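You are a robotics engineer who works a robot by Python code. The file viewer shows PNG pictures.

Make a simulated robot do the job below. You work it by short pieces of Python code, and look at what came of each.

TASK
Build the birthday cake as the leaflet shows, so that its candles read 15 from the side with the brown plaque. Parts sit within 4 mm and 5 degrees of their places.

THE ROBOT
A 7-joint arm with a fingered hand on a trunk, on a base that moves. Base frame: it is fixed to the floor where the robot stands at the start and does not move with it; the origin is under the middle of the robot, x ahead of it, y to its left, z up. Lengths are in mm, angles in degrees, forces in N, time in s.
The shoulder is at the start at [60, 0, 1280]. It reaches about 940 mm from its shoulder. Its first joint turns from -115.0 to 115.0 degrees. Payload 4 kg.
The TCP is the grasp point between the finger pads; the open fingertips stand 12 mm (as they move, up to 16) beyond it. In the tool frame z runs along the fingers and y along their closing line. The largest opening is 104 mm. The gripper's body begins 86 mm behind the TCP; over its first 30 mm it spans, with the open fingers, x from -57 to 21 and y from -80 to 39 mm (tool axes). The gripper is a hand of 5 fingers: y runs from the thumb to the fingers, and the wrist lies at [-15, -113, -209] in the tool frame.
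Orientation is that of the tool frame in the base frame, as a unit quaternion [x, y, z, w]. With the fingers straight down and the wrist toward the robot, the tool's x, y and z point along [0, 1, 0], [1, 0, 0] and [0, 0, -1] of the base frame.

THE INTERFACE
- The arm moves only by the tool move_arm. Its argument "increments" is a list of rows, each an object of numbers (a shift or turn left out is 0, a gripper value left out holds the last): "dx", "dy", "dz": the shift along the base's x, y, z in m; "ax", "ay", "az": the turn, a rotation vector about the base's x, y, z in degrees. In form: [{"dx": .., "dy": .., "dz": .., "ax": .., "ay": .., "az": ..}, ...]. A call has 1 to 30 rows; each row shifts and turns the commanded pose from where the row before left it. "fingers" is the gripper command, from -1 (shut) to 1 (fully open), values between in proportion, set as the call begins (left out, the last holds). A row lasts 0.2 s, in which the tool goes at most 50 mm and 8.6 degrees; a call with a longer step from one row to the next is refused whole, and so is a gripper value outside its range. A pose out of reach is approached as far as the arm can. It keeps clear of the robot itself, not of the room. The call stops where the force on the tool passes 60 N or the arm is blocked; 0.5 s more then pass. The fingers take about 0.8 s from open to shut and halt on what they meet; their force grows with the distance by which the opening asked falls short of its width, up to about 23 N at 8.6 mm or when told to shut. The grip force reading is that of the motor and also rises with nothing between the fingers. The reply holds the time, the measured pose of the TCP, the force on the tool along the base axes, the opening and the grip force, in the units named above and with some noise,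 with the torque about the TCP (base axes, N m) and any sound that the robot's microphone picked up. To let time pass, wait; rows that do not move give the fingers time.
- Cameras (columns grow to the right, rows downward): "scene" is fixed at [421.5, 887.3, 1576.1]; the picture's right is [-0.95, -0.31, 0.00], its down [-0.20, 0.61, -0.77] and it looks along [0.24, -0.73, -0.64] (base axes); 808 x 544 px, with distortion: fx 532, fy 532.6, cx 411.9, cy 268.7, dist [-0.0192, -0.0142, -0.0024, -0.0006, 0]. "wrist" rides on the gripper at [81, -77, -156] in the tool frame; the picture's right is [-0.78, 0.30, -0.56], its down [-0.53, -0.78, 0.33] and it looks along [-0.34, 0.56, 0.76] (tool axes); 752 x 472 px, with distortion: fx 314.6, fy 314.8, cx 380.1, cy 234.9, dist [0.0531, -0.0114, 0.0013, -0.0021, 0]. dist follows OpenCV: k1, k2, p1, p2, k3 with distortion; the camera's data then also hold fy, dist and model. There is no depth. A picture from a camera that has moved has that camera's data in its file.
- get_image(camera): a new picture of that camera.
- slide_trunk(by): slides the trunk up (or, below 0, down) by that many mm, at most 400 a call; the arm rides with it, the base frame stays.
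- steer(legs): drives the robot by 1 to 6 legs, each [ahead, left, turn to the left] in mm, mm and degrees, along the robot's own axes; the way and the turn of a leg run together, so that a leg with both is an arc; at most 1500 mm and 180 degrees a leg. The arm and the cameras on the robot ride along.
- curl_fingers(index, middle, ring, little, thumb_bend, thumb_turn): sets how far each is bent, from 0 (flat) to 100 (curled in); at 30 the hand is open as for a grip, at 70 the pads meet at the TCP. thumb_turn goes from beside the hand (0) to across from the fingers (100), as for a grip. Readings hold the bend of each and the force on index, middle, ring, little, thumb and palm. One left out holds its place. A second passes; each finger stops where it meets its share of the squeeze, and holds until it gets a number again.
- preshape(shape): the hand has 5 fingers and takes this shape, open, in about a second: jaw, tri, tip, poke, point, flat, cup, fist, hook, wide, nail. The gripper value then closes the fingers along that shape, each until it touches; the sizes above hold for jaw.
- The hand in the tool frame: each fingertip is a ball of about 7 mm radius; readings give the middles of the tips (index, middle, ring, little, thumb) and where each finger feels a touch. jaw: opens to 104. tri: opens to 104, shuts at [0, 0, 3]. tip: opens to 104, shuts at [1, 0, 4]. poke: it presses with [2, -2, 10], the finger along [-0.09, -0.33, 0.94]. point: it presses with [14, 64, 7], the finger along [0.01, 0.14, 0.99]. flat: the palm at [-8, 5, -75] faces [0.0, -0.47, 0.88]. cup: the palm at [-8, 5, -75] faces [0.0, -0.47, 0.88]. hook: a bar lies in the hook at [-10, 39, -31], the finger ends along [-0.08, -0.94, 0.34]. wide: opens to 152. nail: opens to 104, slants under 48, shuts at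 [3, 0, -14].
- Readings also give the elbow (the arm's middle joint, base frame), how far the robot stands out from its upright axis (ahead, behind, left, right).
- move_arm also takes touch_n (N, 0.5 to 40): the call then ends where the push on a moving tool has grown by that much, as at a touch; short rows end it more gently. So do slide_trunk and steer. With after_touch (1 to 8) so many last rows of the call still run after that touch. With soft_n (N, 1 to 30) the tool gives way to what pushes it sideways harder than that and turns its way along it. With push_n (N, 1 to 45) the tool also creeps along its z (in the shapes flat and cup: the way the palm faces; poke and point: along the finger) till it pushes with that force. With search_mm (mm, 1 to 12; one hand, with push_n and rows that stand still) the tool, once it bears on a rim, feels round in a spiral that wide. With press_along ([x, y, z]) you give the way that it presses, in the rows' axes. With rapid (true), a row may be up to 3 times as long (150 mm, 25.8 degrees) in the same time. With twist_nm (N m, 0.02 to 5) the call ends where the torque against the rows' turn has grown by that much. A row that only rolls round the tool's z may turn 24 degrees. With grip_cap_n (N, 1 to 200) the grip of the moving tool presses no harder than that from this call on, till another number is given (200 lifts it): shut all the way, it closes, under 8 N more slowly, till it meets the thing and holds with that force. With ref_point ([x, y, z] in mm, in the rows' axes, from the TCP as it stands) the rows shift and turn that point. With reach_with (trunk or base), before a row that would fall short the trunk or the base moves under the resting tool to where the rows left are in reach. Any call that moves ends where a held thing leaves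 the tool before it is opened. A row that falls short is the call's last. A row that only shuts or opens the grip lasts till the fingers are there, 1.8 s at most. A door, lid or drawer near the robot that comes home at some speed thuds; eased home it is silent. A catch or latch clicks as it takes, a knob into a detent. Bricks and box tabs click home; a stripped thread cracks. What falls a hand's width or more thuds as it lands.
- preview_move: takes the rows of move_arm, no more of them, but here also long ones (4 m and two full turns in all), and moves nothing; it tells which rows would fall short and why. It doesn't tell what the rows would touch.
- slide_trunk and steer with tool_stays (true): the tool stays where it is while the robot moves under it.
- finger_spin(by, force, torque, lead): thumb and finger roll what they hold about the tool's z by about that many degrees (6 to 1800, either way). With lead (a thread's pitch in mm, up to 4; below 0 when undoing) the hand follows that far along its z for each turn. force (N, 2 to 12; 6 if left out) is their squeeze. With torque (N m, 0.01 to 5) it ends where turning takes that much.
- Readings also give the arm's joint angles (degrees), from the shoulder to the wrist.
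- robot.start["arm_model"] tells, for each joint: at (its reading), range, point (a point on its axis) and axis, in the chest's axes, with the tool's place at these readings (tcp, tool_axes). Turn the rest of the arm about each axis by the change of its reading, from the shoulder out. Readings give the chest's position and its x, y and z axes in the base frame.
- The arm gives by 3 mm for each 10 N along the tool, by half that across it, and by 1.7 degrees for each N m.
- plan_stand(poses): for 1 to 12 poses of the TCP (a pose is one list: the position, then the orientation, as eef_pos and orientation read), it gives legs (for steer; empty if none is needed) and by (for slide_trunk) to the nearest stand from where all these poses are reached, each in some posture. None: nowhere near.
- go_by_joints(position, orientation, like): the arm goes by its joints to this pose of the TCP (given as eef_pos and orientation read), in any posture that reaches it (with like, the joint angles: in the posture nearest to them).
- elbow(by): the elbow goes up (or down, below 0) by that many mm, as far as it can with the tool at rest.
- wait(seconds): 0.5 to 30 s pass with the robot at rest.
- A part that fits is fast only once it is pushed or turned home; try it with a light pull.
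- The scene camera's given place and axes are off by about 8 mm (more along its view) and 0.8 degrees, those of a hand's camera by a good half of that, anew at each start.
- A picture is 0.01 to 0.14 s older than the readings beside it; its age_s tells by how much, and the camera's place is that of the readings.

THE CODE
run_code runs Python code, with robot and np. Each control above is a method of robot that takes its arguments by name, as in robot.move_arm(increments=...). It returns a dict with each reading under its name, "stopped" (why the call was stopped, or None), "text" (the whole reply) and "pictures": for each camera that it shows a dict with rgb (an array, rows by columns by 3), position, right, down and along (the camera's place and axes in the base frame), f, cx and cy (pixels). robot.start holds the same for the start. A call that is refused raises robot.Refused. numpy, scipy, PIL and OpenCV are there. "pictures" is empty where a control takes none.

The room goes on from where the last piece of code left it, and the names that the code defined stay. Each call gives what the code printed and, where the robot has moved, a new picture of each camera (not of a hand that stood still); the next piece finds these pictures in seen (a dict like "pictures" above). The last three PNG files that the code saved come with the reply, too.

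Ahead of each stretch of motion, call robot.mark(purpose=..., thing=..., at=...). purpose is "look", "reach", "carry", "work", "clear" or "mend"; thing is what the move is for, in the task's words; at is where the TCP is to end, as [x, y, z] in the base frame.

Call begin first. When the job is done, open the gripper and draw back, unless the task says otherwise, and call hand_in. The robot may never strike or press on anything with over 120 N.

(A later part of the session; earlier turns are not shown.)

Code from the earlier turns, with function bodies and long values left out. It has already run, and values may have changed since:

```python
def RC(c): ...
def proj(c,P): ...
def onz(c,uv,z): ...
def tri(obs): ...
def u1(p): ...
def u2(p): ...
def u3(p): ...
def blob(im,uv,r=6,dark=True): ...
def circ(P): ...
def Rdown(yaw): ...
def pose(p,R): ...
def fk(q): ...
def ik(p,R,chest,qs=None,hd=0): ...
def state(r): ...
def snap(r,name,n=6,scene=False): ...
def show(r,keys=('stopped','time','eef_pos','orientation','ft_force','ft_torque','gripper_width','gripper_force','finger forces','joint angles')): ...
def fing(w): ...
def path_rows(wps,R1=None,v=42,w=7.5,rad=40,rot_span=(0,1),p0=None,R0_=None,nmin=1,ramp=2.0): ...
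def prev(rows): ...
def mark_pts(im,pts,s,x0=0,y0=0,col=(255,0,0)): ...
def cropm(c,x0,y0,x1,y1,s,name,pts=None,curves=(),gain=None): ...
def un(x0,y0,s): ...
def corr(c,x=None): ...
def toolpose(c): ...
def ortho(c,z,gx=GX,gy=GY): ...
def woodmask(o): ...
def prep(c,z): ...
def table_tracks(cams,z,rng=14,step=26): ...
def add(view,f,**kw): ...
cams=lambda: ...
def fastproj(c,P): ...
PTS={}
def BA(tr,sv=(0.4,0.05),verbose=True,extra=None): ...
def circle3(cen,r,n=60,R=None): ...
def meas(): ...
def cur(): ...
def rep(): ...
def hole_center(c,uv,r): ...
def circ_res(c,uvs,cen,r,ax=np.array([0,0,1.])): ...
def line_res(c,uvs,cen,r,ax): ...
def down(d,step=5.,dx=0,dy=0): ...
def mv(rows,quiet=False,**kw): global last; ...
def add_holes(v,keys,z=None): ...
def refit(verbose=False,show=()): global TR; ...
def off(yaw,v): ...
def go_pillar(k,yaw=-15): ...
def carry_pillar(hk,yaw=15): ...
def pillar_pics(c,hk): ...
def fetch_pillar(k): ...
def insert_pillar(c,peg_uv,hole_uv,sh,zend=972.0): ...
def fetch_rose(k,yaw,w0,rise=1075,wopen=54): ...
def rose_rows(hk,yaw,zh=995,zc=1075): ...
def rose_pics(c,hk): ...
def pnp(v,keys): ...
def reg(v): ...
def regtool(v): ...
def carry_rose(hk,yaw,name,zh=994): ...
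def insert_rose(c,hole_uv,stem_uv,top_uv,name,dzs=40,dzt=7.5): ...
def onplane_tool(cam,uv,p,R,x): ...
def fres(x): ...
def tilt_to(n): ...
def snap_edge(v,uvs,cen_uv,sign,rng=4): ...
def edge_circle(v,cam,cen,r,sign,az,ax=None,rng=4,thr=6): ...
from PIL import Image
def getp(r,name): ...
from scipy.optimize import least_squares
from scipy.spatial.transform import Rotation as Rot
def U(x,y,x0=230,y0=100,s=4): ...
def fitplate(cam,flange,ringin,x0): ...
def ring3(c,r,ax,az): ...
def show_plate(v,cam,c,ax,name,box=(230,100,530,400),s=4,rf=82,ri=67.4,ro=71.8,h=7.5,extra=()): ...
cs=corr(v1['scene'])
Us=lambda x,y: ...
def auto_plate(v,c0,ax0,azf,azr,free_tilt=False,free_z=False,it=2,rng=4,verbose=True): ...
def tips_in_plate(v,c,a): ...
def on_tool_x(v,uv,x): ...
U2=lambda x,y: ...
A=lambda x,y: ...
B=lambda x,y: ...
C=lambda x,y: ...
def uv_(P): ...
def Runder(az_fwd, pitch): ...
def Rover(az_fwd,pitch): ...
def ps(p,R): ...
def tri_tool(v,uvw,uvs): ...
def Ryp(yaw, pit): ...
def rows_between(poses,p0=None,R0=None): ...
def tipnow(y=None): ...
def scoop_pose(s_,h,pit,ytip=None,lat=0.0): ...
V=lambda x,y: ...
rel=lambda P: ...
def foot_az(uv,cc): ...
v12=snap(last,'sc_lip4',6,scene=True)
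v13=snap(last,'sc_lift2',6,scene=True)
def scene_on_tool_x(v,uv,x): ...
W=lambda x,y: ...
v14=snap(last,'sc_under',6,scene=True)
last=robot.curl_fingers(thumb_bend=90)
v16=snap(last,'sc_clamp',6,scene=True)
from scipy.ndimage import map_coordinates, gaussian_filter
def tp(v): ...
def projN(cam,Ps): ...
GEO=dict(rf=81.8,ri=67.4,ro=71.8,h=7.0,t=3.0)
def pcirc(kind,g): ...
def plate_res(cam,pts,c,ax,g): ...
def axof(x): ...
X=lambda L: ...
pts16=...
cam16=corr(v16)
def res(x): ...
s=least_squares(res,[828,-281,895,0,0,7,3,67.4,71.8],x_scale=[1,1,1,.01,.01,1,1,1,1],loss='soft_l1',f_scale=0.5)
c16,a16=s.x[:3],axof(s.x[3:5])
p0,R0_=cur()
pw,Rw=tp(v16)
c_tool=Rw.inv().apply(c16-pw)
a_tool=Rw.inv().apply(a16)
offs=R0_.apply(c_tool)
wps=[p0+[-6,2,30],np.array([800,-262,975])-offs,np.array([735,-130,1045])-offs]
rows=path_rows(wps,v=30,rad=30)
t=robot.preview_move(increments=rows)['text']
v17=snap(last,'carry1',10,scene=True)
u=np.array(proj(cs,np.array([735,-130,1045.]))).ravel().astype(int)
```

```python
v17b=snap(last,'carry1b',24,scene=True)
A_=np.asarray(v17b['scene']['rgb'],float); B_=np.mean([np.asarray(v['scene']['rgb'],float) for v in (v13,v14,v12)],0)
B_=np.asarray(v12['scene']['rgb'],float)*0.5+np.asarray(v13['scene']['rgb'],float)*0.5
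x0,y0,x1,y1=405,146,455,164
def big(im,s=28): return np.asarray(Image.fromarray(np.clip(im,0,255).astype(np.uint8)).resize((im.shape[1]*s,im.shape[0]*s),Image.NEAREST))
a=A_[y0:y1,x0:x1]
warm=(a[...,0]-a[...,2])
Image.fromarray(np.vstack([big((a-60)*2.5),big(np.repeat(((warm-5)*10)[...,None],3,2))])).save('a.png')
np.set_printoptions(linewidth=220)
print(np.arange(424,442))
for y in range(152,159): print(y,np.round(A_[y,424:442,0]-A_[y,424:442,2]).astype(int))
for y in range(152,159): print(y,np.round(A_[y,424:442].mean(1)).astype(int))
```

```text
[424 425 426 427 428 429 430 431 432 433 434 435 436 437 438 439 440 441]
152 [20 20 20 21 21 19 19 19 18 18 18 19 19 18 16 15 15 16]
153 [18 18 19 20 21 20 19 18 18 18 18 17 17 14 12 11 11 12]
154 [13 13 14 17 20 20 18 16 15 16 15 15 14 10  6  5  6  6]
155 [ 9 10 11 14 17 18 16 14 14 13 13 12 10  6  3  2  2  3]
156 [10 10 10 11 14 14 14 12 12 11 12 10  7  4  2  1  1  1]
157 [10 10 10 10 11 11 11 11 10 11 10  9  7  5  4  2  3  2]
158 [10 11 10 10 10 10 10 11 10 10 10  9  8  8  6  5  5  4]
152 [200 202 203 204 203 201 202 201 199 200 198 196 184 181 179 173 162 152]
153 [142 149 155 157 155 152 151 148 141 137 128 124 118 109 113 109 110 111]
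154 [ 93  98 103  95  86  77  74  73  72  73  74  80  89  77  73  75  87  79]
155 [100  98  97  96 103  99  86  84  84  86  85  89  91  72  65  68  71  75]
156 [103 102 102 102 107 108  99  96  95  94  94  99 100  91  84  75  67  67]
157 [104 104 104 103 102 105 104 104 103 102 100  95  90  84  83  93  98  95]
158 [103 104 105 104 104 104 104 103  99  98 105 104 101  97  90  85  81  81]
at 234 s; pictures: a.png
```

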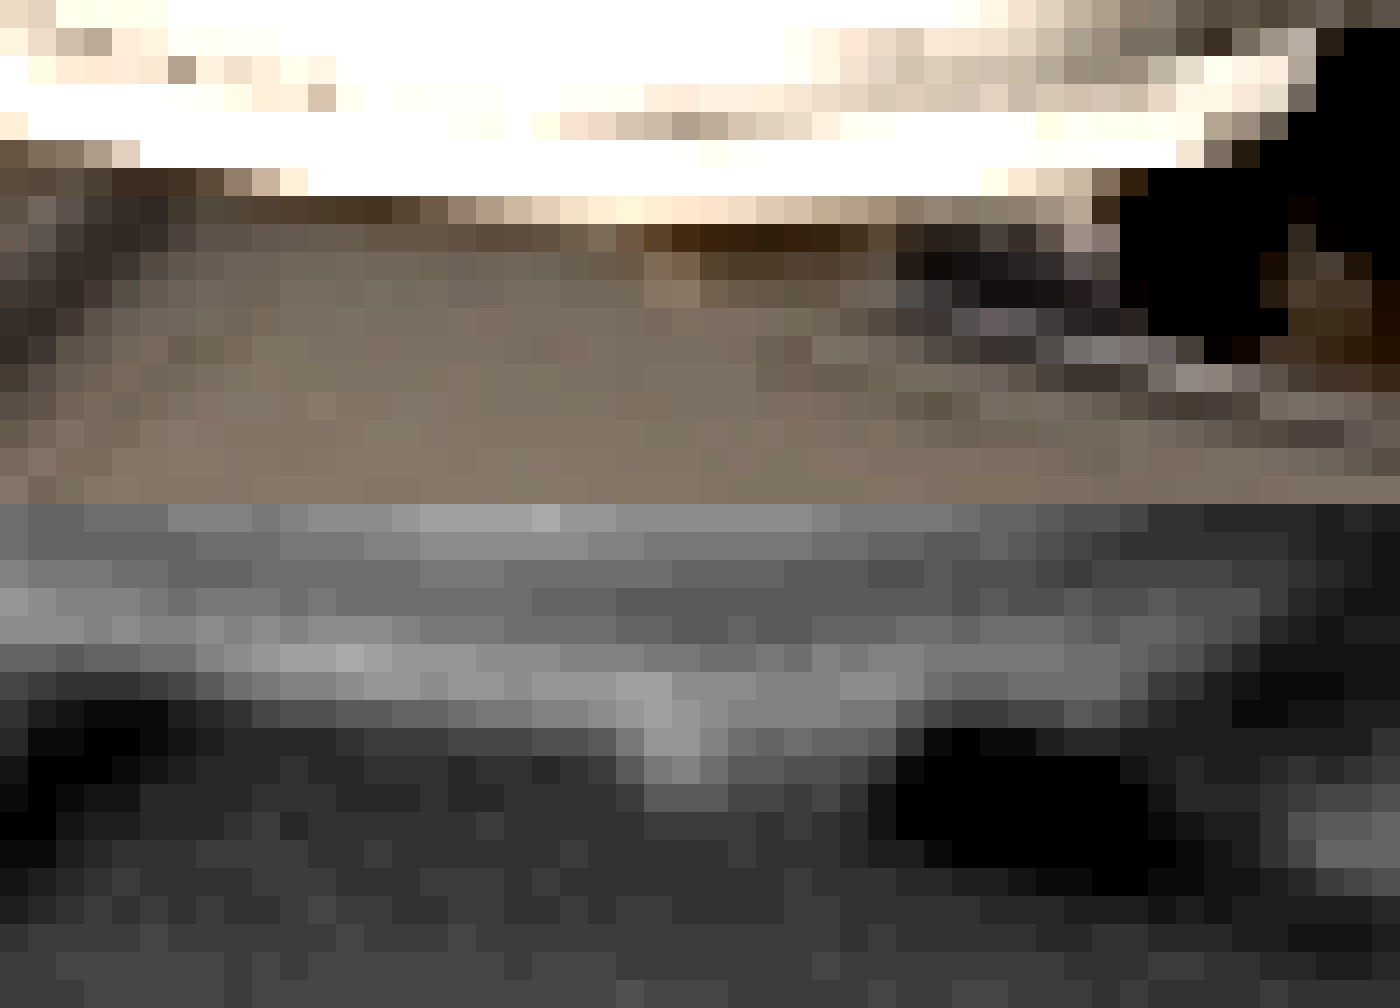

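```python
def find_edges(v,cam,c,ax,kind,azs,sign,g=GEO,rng=2.5,thr=3,ch=None):
    img=np.asarray(v['rgb'],float); img=img.mean(2) if ch is None else ch(img)
    r_,z_=pcirc(kind,g); azs=np.asarray(azs,float)
    P=projN(cam,ring3(c+ax*z_,r_,ax,azs)); Q=projN(cam,ring3(c+ax*z_,r_,ax,azs+0.5)); C_=projN(cam,[c+ax*z_])[0]
    out=[]; ts=np.arange(-rng-1,rng+1.01,0.1)
    for p,q in zip(P,Q):
        t=(q-p)/np.linalg.norm(q-p); n=np.array([t[1],-t[0]]); n=n if n@(p-C_)>0 else -n
        prof=np.mean([map_coordinates(img,[p[1]+ts*n[1]+k*t[1],p[0]+ts*n[0]+k*t[0]],order=3) for k in (-1,0,1)],0)
        gr=np.gradient(gaussian_filter(prof,3),0.1)*sign; m=np.abs(ts)<=rng
        i=np.argmax(np.where(m,gr,-1e9))
        if gr[i]>thr and abs(ts[i])<rng-0.05: out.append(p+ts[i]*n)
    return out
def mark_pts(v,pts,box,s,name):
    from PIL import ImageDraw
    img=Image.fromarray(np.clip(v['rgb'],0,255).astype(np.uint8)).crop(box).resize((int((box[2]-box[0])*s),int((box[3]-box[1])*s)),Image.BICUBIC)
    d=ImageDraw.Draw(img)
    for (k,uvs),col in zip(pts.items(),['red','orange','blue','lime','magenta']):
        for u in uvs:
            x=(u[0]+.5-box[0])*s;y=(u[1]+.5-box[1])*s; d.ellipse([x-2,y-2,x+2,y+2],fill=col)
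    img.save(name)
cam17=corr(v17b); pw,Rw=tp(v17b)
c17=pw+Rw.apply(c_tool); a17=Rw.apply(a_tool)
def wrist_pts(v,cam,c,a,o=0):
    return {'fb':find_edges(v,cam,c,a,'fb',np.arange(-150,-95,4)+o,-1),'ft':find_edges(v,cam,c,a,'ft',np.arange(28,50,4)+o,-1),
        'ro':find_edges(v,cam,c,a,'ro',np.r_[np.arange(-165,-75,4),np.arange(-52,5,4)]+o,-1),
        'ri':find_edges(v,cam,c,a,'ri',np.r_[np.arange(-160,48,4)]+o,+1)}
for it in range(3):
    pw_=wrist_pts(v17b,cam17,c17,a17)
    s=least_squares(lambda x:plate_res(cam17,pw_,x[:3],axof(x[3:5]),GEO),np.r_[c17,a17[:2]/a17[2]],x_scale=[1,1,1,.01,.01],loss='soft_l1',f_scale=0.3)
    c17,a17=s.x[:3],axof(s.x[3:5])
print({k:len(v) for k,v in pw_.items()},np.round(c17,1),np.round(a17,3),np.round(np.sqrt(np.mean(s.fun**2)),2))
tips_in_plate(v17b,c17,a17)
mark_pts(v17b,pw_,(200,150,500,400),5,'a.png')
show_plate(v17b['scene'],cs,c17,a17,'b.png',box=(376,108,486,173),s=14,h=7,rf=81.8)
```

```text
{'fb': 14, 'ft': 6, 'ro': 38, 'ri': 52} [ 733.7 -128.  1050.3] [ 0.03 -0.13  0.99] 0.43
i [ 46.  170.9  -8.3] | m [ 49.3 151.   -8.2] | t [ 61.1 167.8   5.7] | 
 plate in tool [ 9.4  8.5 47.8] [ 0.13 -0.96 -0.26]
at 234 s; pictures: a.png, b.png
```

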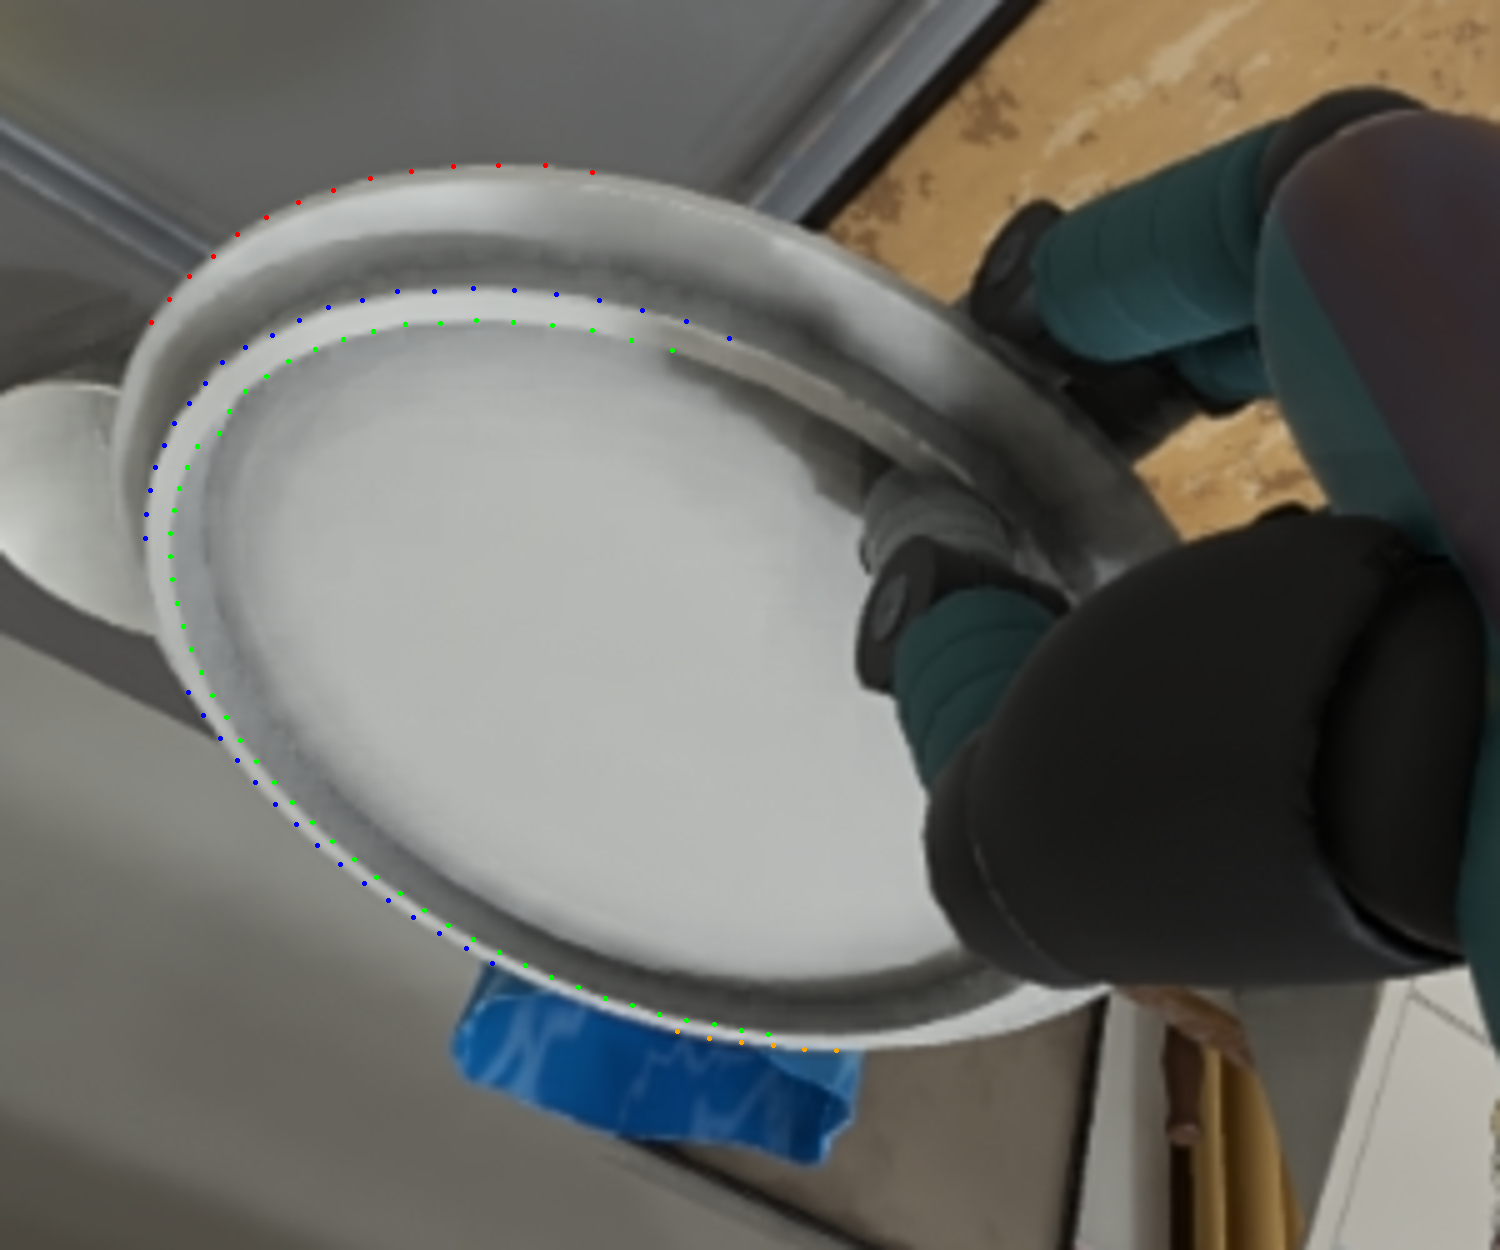

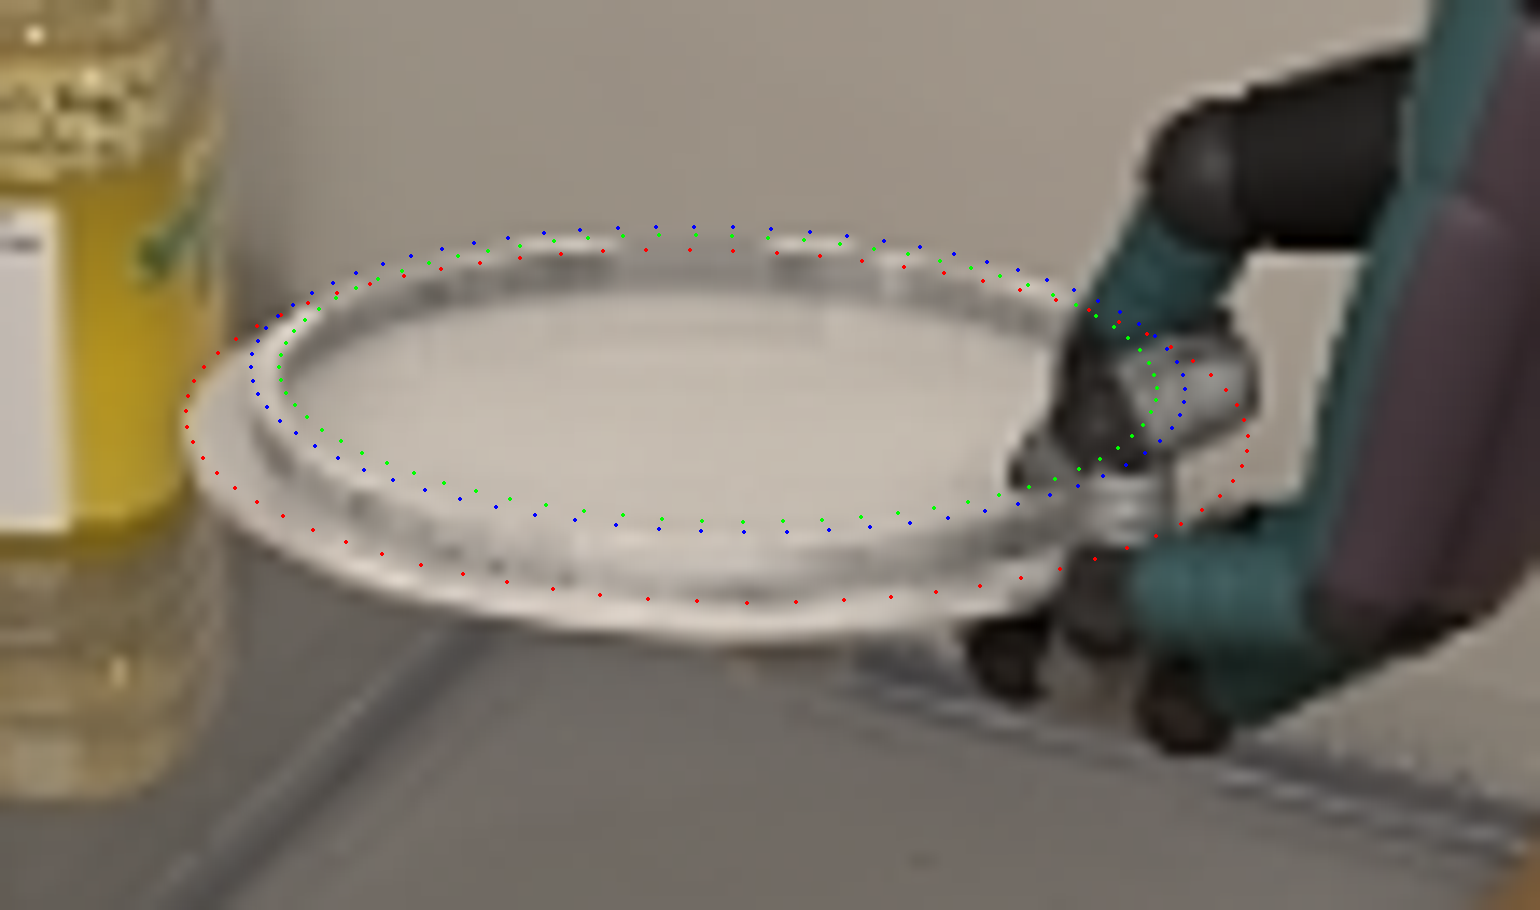

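```python
Y=lambda L:[U(x,y,376,108,14) for x,y in L]
ps17={'fb':Y([(260,543),(350,582),(450,611),(600,637),(750,645),(900,631)]),'ft':Y([(187,425),(225,359)]),
      'ro':Y([(450,258),(570,238),(810,237),(910,254),(1040,292),(257,375)]),'fi':Y([(330,362),(450,318),(600,297),(720,293),(850,305),(980,328)]),'ri':Y([(284,378)])}
def wrist_pts(v,cam,c,a,o=0):
    return {'fb':find_edges(v,cam,c,a,'fb',np.arange(-175,-95,4)+o,-1),'ft':find_edges(v,cam,c,a,'ft',np.arange(52,82,3)+o,-1),
        'ro':find_edges(v,cam,c,a,'ro',np.r_[np.arange(-170,-75,4),np.arange(-52,5,4)]+o,-1),
        'ri':find_edges(v,cam,c,a,'ri',np.r_[np.arange(-165,-110,4),np.arange(-75,76,4)]+o,+1)}
pw_=wrist_pts(v17b,cam17,c17,a17)
mark_pts(v17b,pw_,(200,150,500,400),5,'a.png')
def res(x):
    g=dict(rf=x[5],ri=x[6],ro=x[7],h=x[8],t=x[9])
    c=x[:3]; a=axof(x[3:5])
    ps={k:[u+x[10:12] for u in L] for k,L in ps17.items()}
    return np.r_[plate_res(cam17,pw_,c,a,g)/0.4,plate_res(cs,ps,c,a,g)/0.3,(x[5]-81.8)/0.7,(x[6]-67.4)/0.7,(x[7]-71.8)/0.7,(x[8]-7)/0.7,(x[9]-3)/1,x[10]/0.4,x[11]/0.5]
s=least_squares(res,np.r_[c17,a17[:2],81.8,67.4,71.8,7,3,0,0],x_scale=[1,1,1,.01,.01,1,1,1,1,1,1,1],loss='soft_l1')
print(np.round(s.x,3)); print(np.round(s.fun,1))
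c17j,a17j=s.x[:3],axof(s.x[3:5]); tips_in_plate(v17b,c17j,a17j)
G17=dict(rf=s.x[5],ri=s.x[6],ro=s.x[7],h=s.x[8],t=s.x[9])
for azf_ in (112,115,118,121):
    F=ring3(c17j-a17j*(G17['t']+10),59.7,a17j,[azf_])[0]
    cv_=projN(cs,ring3(F,10.2,a17j,np.arange(0,360,10)))-s.x[10:12]
    print(azf_,cv_[:,0].min().round(1),cv_[:,0].max().round(1),cv_[:,1].max().round(1))
```

```text
[ 733.88 -127.65 1049.59    0.03   -0.13   82.1    67.86   71.83    7.4     2.36   -0.28   -0.96]
[ 1.3 -0.1  0.5  0.5  0.   0.5  0.2 -0.2 -0.4 -0.1 -0.4  0.1 -0.2 -0.2 -0.1  0.1  0.5 -0.2 -1.2 -1.4  0.1  0.2 -0.6  0.5  0.5 -0.2 -0.1  0.2  0.4 -0.6 -0.4 -1.  -0.8 -0.4 -1.  -0.9 -1.  -0.3 -1.4 -0.3 -0.2 -0.4  1.1
 -0.5  0.7 -0.1  1.1  0.1  0.7  0.6  0.4  0.5  0.4 -0.9  0.2  0.6  0.6  0.6  0.8  0.7  0.5  0.7  0.4  0.6  0.3  0.7  0.4 -0.2  1.3  0.9  1.   1.   0.3  1.   0.2  0.8  0.   0.3 -0.3 -0.3 -0.2 -0.3 -0.9 -0.7  0.  -0.5
 -0.3 -0.1 -0.6 -0.2 -0.5 -0.  -0.4 -0.2 -0.2 -0.1 -0.1 -0.2 -0.  -0.1  0.1 -0.4 -0.3  0.2 -0.3 -0.1 -0.4  0.  -0.5  0.3 -0.  -0.  -0.7 -0.2 -0.2 -0.2 -0.3 -0.3  0.1  0.2 -0.6 -0.3 -0.6 -1.2 -1.2  0.5  0.2 -1.1 -0.9
 -1.5 -1.9 -0.9  0.6  0.9  0.   0.2  0.4  0.1  0.6  0.   1.3  0.4  0.7  0.   0.6 -0.6 -0.7 -1.9]
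i [ 46.1 171.2  -7.6] | m [ 49.3 151.3  -7.3] | t [ 61.2 168.1   6.5] | 
 plate in tool [ 9.   9.2 48.1] [ 0.12 -0.96 -0.26]
112 424.3 434.1 155.8
115 425.8 435.6 155.7
118 427.3 437.0 155.7
121 428.7 438.5 155.6
at 234 s; pictures: a.png
```

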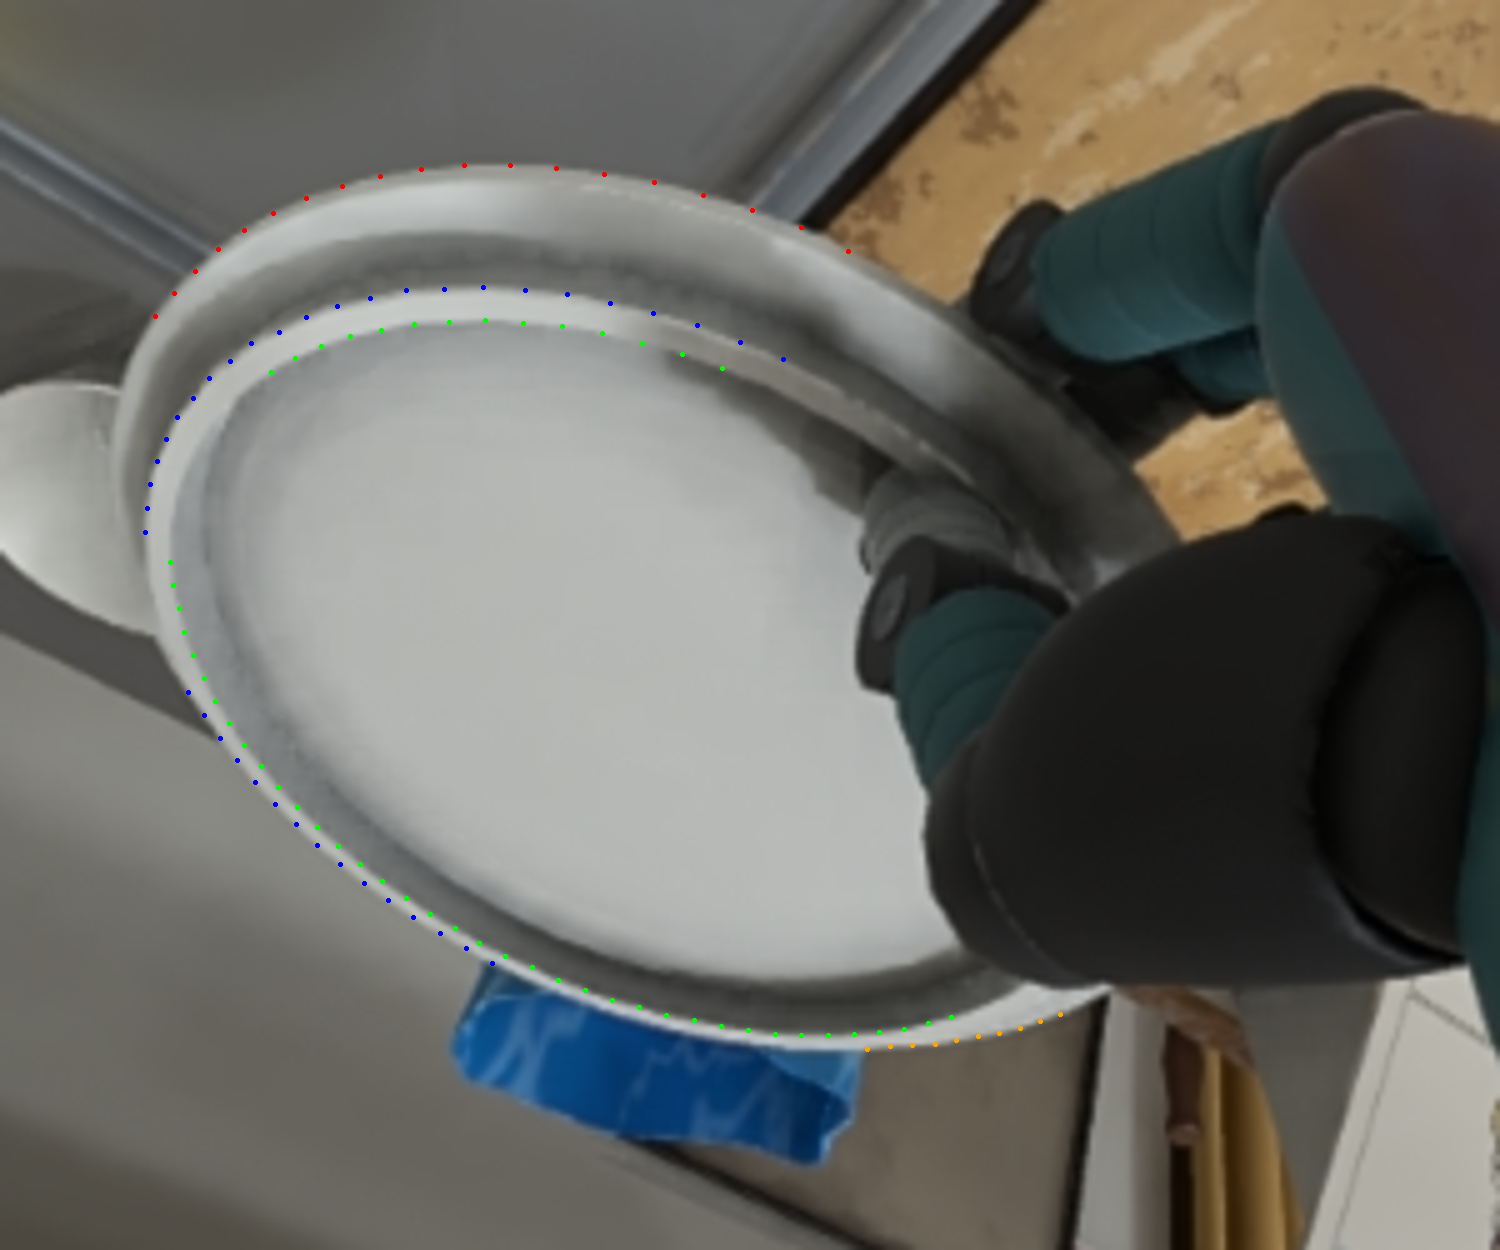

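```python
GEO.update(G17)
pw,Rw=tp(v17b)
c_tool=Rw.inv().apply(c17j-pw); a_tool=Rw.inv().apply(a17j)
Rlev=Rot.align_vectors([[0,0,1.]],[a17j])[0]
f_tool=Rw.inv().apply(Rlev.inv().apply([np.cos(np.radians(117.7)),np.sin(np.radians(117.7)),0]))   # a foot's bearing in the tool frame
CK=np.mean([PTS[k][:2] for k in ('hA','hB','hC','hD')],0); print(CK)
Dl=Rot.from_euler('z',98.4,degrees=True)*Rlev
p0,R0_=cur()
R1=Dl*R0_; dp=p0-pw
def tcp_for(c,Ract): return np.array(c)-Ract.apply(c_tool)+dp
pT=tcp_for(np.r_[CK,1040],Dl*Rw)
wps=[np.array([676,150,1090.]),pT+[0,-45,16],pT+[0,0,9],pT]
rows=path_rows(wps,R1=R1,v=36,w=6.5,rad=25,rot_span=(0.0,0.85))
t=robot.preview_move(increments=rows)['text']; print(len(rows),t[:200]); assert 'every row is in reach' in t
# check the plate's path
P,Rr=p0.copy(),R0_
for rw in rows:
    P=P+1000*np.array([rw.get(k,0) for k in('dx','dy','dz')]); Rr=Rot.from_rotvec(np.radians([rw.get(k,0) for k in('ax','ay','az')]))*Rr
    print(np.round(P+Rr.apply(c_tool)),np.round(Rr.apply(a_tool),2),np.round(P+Rr.apply([-9,50,-30])))
```

```text
[687.76 419.4 ]
20 every row is in reach
fingertips at the last pose, as now bent (base frame): [[687.0, 372.0, 1031.0], [670.0, 373.0, 1031.0], [647.0, 324.0, 1076.0], [635.0, 318.0, 1077.0], [683.0, 358.0, 1045.0]]
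[ 732. -118. 1047.] [ 0.03 -0.13  0.99] [ 648.  -90. 1032.]
[ 732.  -94. 1049.] [ 0.04 -0.12  0.99] [ 646.  -73. 1034.]
[ 732.  -62. 1052.] [ 0.04 -0.11  0.99] [ 644.  -51. 1035.]
[ 731.  -30. 1054.] [ 0.05 -0.1   0.99] [ 642.  -29. 1037.]
[ 729.    2. 1057.] [ 0.05 -0.09  0.99] [ 641.   -7. 1039.]
[ 727.   34. 1059.] [ 0.05 -0.08  1.  ] [ 641.   16. 1040.]
[ 725.   66. 1061.] [ 0.05 -0.07  1.  ] [ 641.   38. 1042.]
[ 721.   97. 1064.] [ 0.05 -0.06  1.  ] [ 642.   60. 1044.]
[ 718.  129. 1066.] [ 0.05 -0.05  1.  ] [ 643.   83. 1046.]
[ 714.  160. 1068.] [ 0.05 -0.04  1.  ] [ 645.  106. 1048.]
[ 710.  191. 1068.] [ 0.04 -0.03  1.  ] [ 647.  130. 1047.]
[ 706.  221. 1066.] [ 0.04 -0.03  1.  ] [ 651.  154. 1045.]
[ 702.  252. 1064.] [ 0.03 -0.02  1.  ] [ 655.  178. 1043.]
[ 698.  281. 1061.] [ 0.02 -0.01  1.  ] [ 659.  203. 1040.]
[ 693.  310. 1059.] [ 0.02 -0.    1.  ] [ 663.  228. 1038.]
[ 688.  339. 1056.] [0.01 0.   1.  ] [ 668.  254. 1035.]
[ 686.  367. 1053.] [0.   0.01 1.  ] [ 670.  281. 1033.]
[ 686.  394. 1050.] [0.   0.01 1.  ] [ 669.  308. 1029.]
[ 686.  414. 1045.] [0.   0.01 1.  ] [ 669.  329. 1024.]
[ 686.  418. 1037.] [0.   0.01 1.  ] [ 669.  332. 1016.]
at 234 s; pictures: scene, wrist
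```

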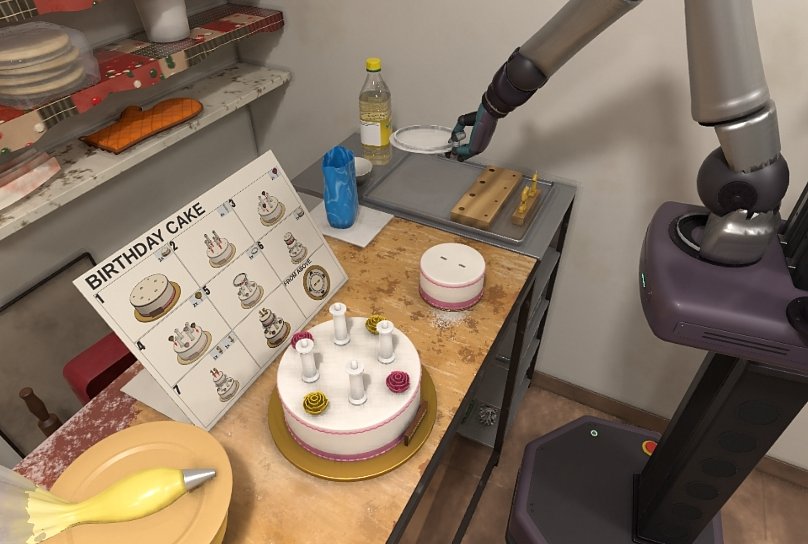

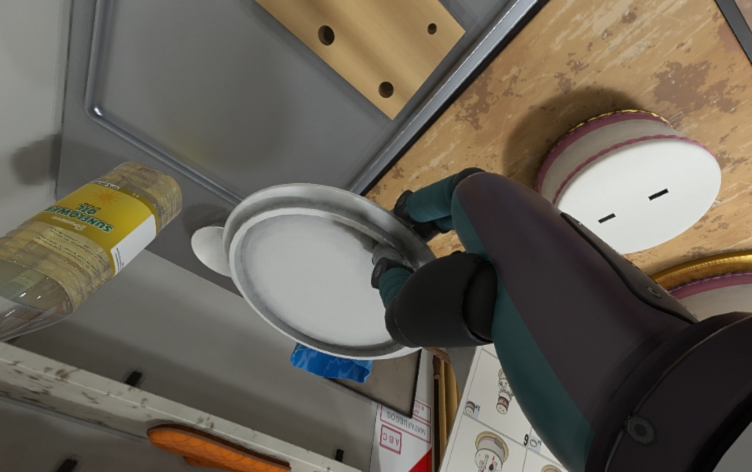

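```python
robot.mark(purpose='carry', thing='separator plate', at=[float(x) for x in pT-[0,0,22]])
r=mv(rows)
print(last['fingertips'],last['bend'])
v18=snap(last,'plate_hover',12,scene=True)
pw,Rw=tp(v18); c18=pw+Rw.apply(c_tool); a18=Rw.apply(a_tool); print(c18,a18,np.degrees(np.arctan2(*Rw.apply(f_tool)[1::-1])))
show_plate(v18,corr(v18),c18,a18,'a.png',box=(150,80,520,400),s=4,h=7.4,rf=82.1,ri=67.9)
show_plate(v18['scene'],cs,c18,a18,'b.png',box=(270,260,430,420),s=8,h=7.4,rf=82.1,ri=67.9)
```

```text
t 239.2 stop None p [ 675.8  375.6 1057.2] cmd [ 674.11  373.99 1057.38] yaw -66.7 z [ 2.8 55.2] F [-0.4, 1.0, -2.1] T [-0.01, 0.03, 0.04] w 6.1 g 14.6 ff [9.5, 4.6, 0.0, 0.0, 15.4, 0.0] q [-6. 37.  6. 98. 51. 42. 62.]
   | touch: [[12.0, 32.6, -28.3], [-8.4, 21.2, 4.3], -, -, [4.8, 21.3, -12.0]]
[[8.1, 28.4, 5.5], [-8.5, 26.2, 4.6], [-24.9, -7.5, -54.9], [-36.2, -8.2, -62.0], [6.3, 18.1, -12.6]] [53.0, 55.0, 95.0, 96.0, 78.0, 100.0]
[ 688.97  419.16 1040.05] [0. 0. 1.] -144.35268753357707
at 239 s; pictures: scene, wrist, a.png, b.png
```

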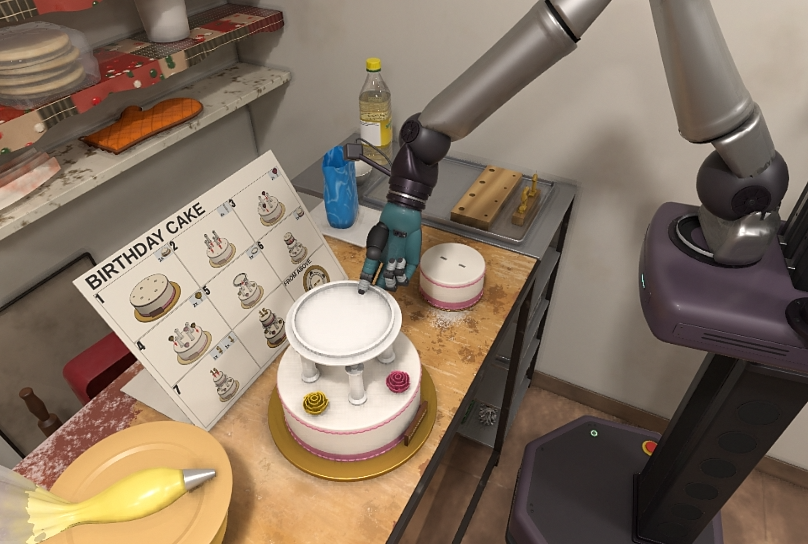

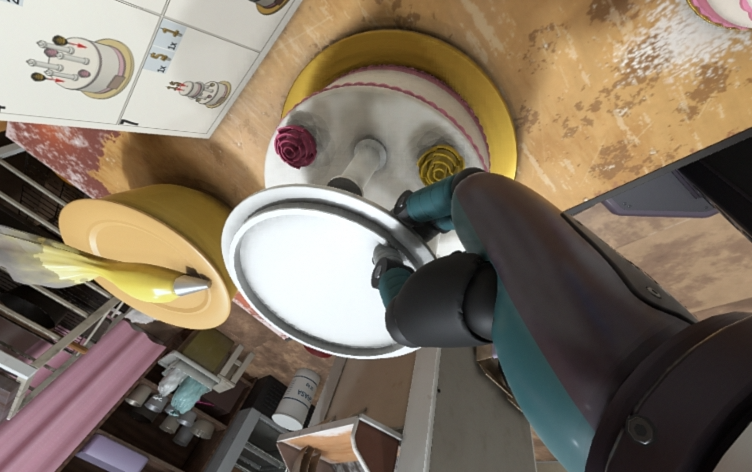

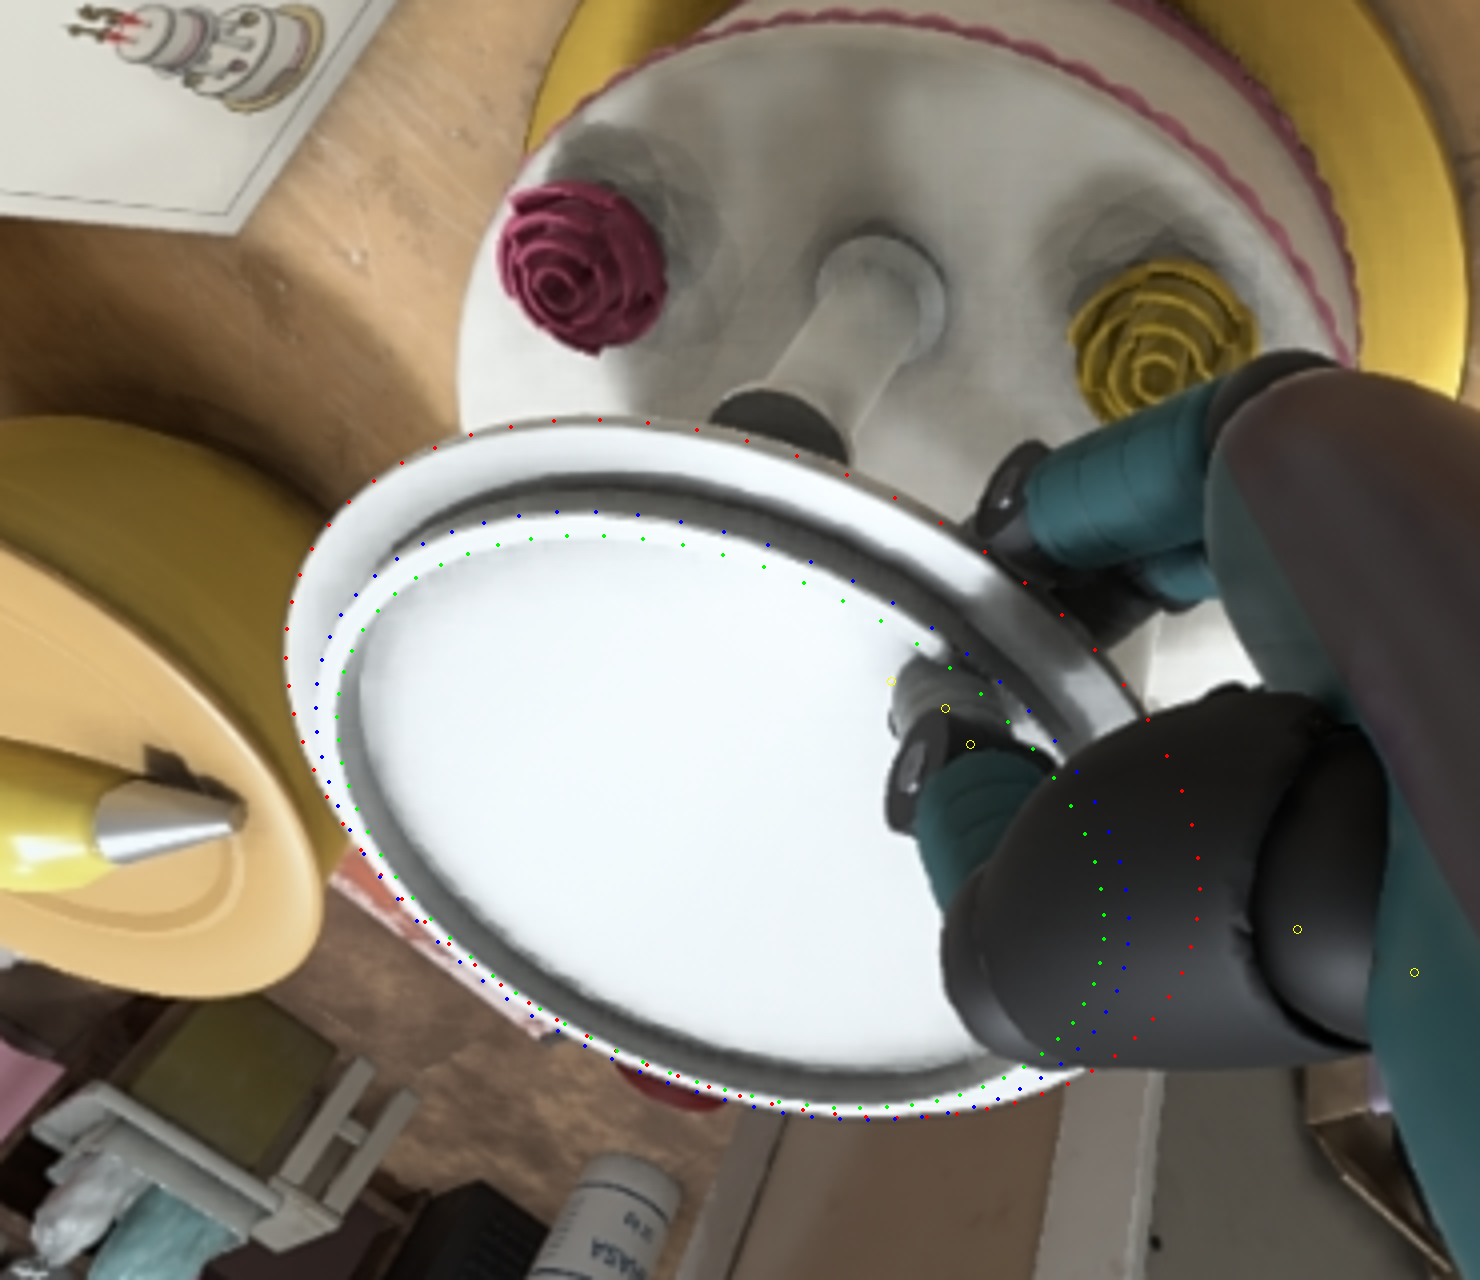

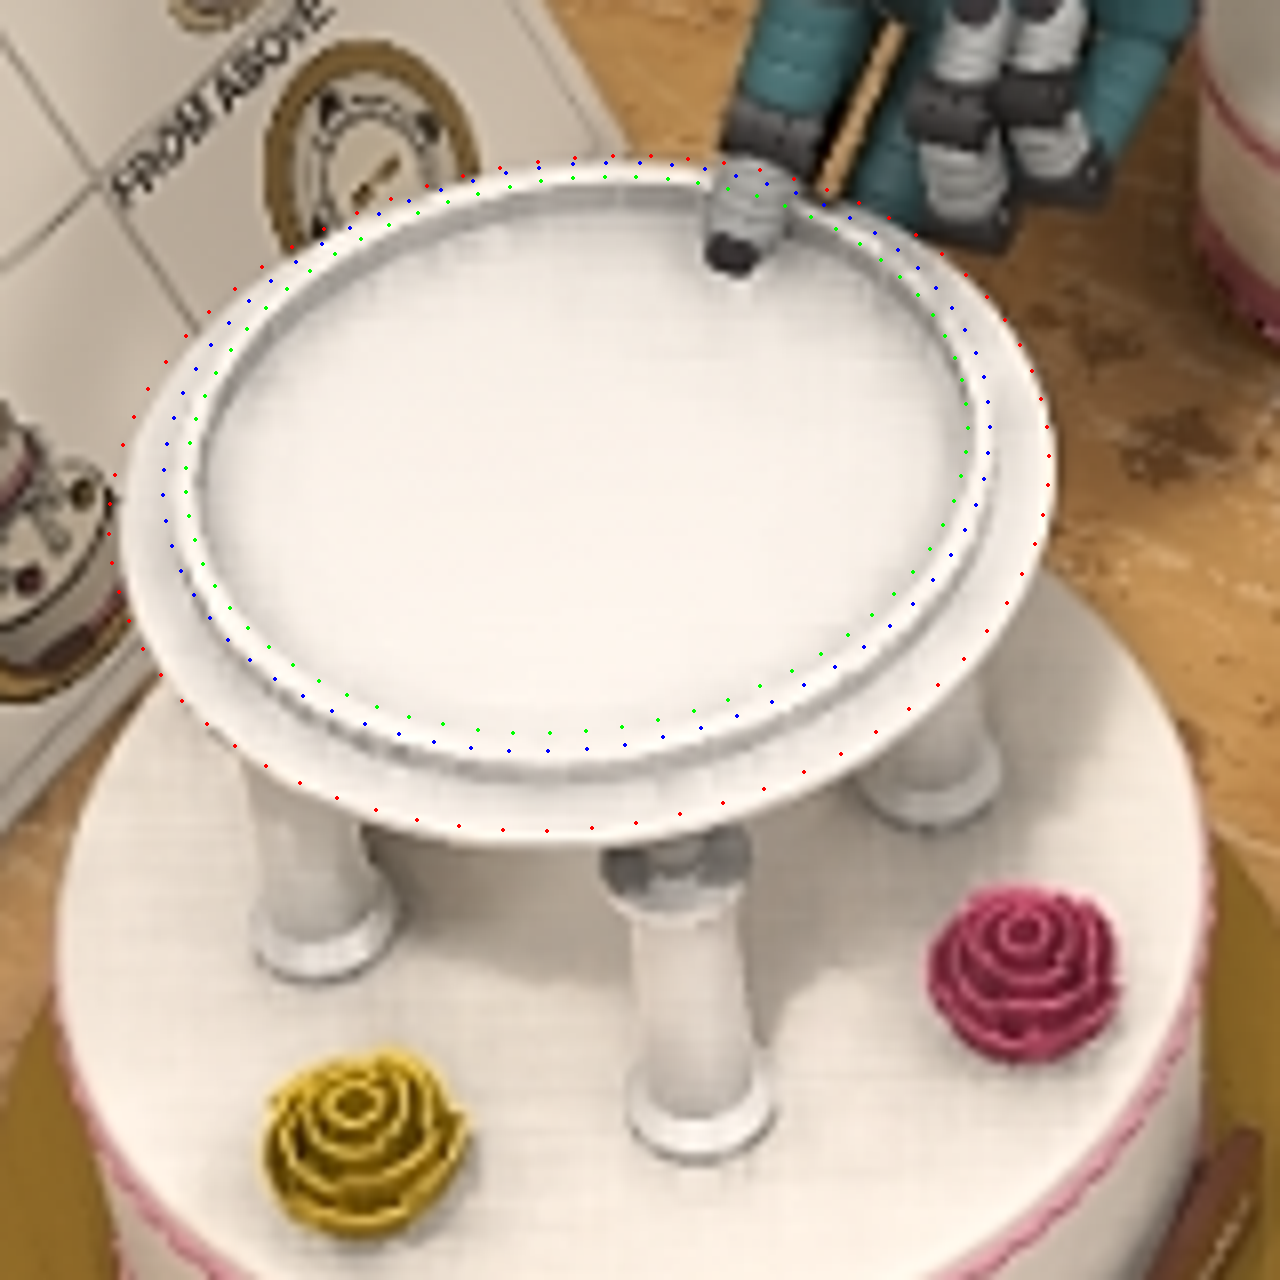

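```python
def overlay(v,cam,curves,box,s,name,gain=None):
    from PIL import ImageDraw
    im=np.asarray(v['rgb'],float)
    if gain: im=(im-gain[0])*255/(gain[1]-gain[0])
    img=Image.fromarray(np.clip(im,0,255).astype(np.uint8)).crop(box).resize((int((box[2]-box[0])*s),int((box[3]-box[1])*s)),Image.BICUBIC)
    d=ImageDraw.Draw(img)
    for i,cv in enumerate(curves):
        for u in projN(cam,cv):
            x=(u[0]+.5-box[0])*s;y=(u[1]+.5-box[1])*s; d.ellipse([x-1.5,y-1.5,x+1.5,y+1.5],fill=['red','lime','blue'][i%3])
    img.save(name)
up=np.array([0,0,1.]); A20=np.arange(0,360,20)
curves=[]
for k in ('hA','hB','hC','hD'):
    h=PTS[k][:2]
    curves+= [ring3(np.r_[h,1004],13,up,A20),ring3(np.r_[h,1015],3,up,np.arange(0,360,60)),ring3(np.r_[h,935],14,up,A20)]
overlay(v17b['scene'],cs,curves,(285,295,405,410),12,'a.png',gain=(120,255))
overlay(v18,corr(v18),curves[6:9],(310,125,400,205),14,'b.png')
```

```text
at 239 s; pictures: a.png, b.png
```

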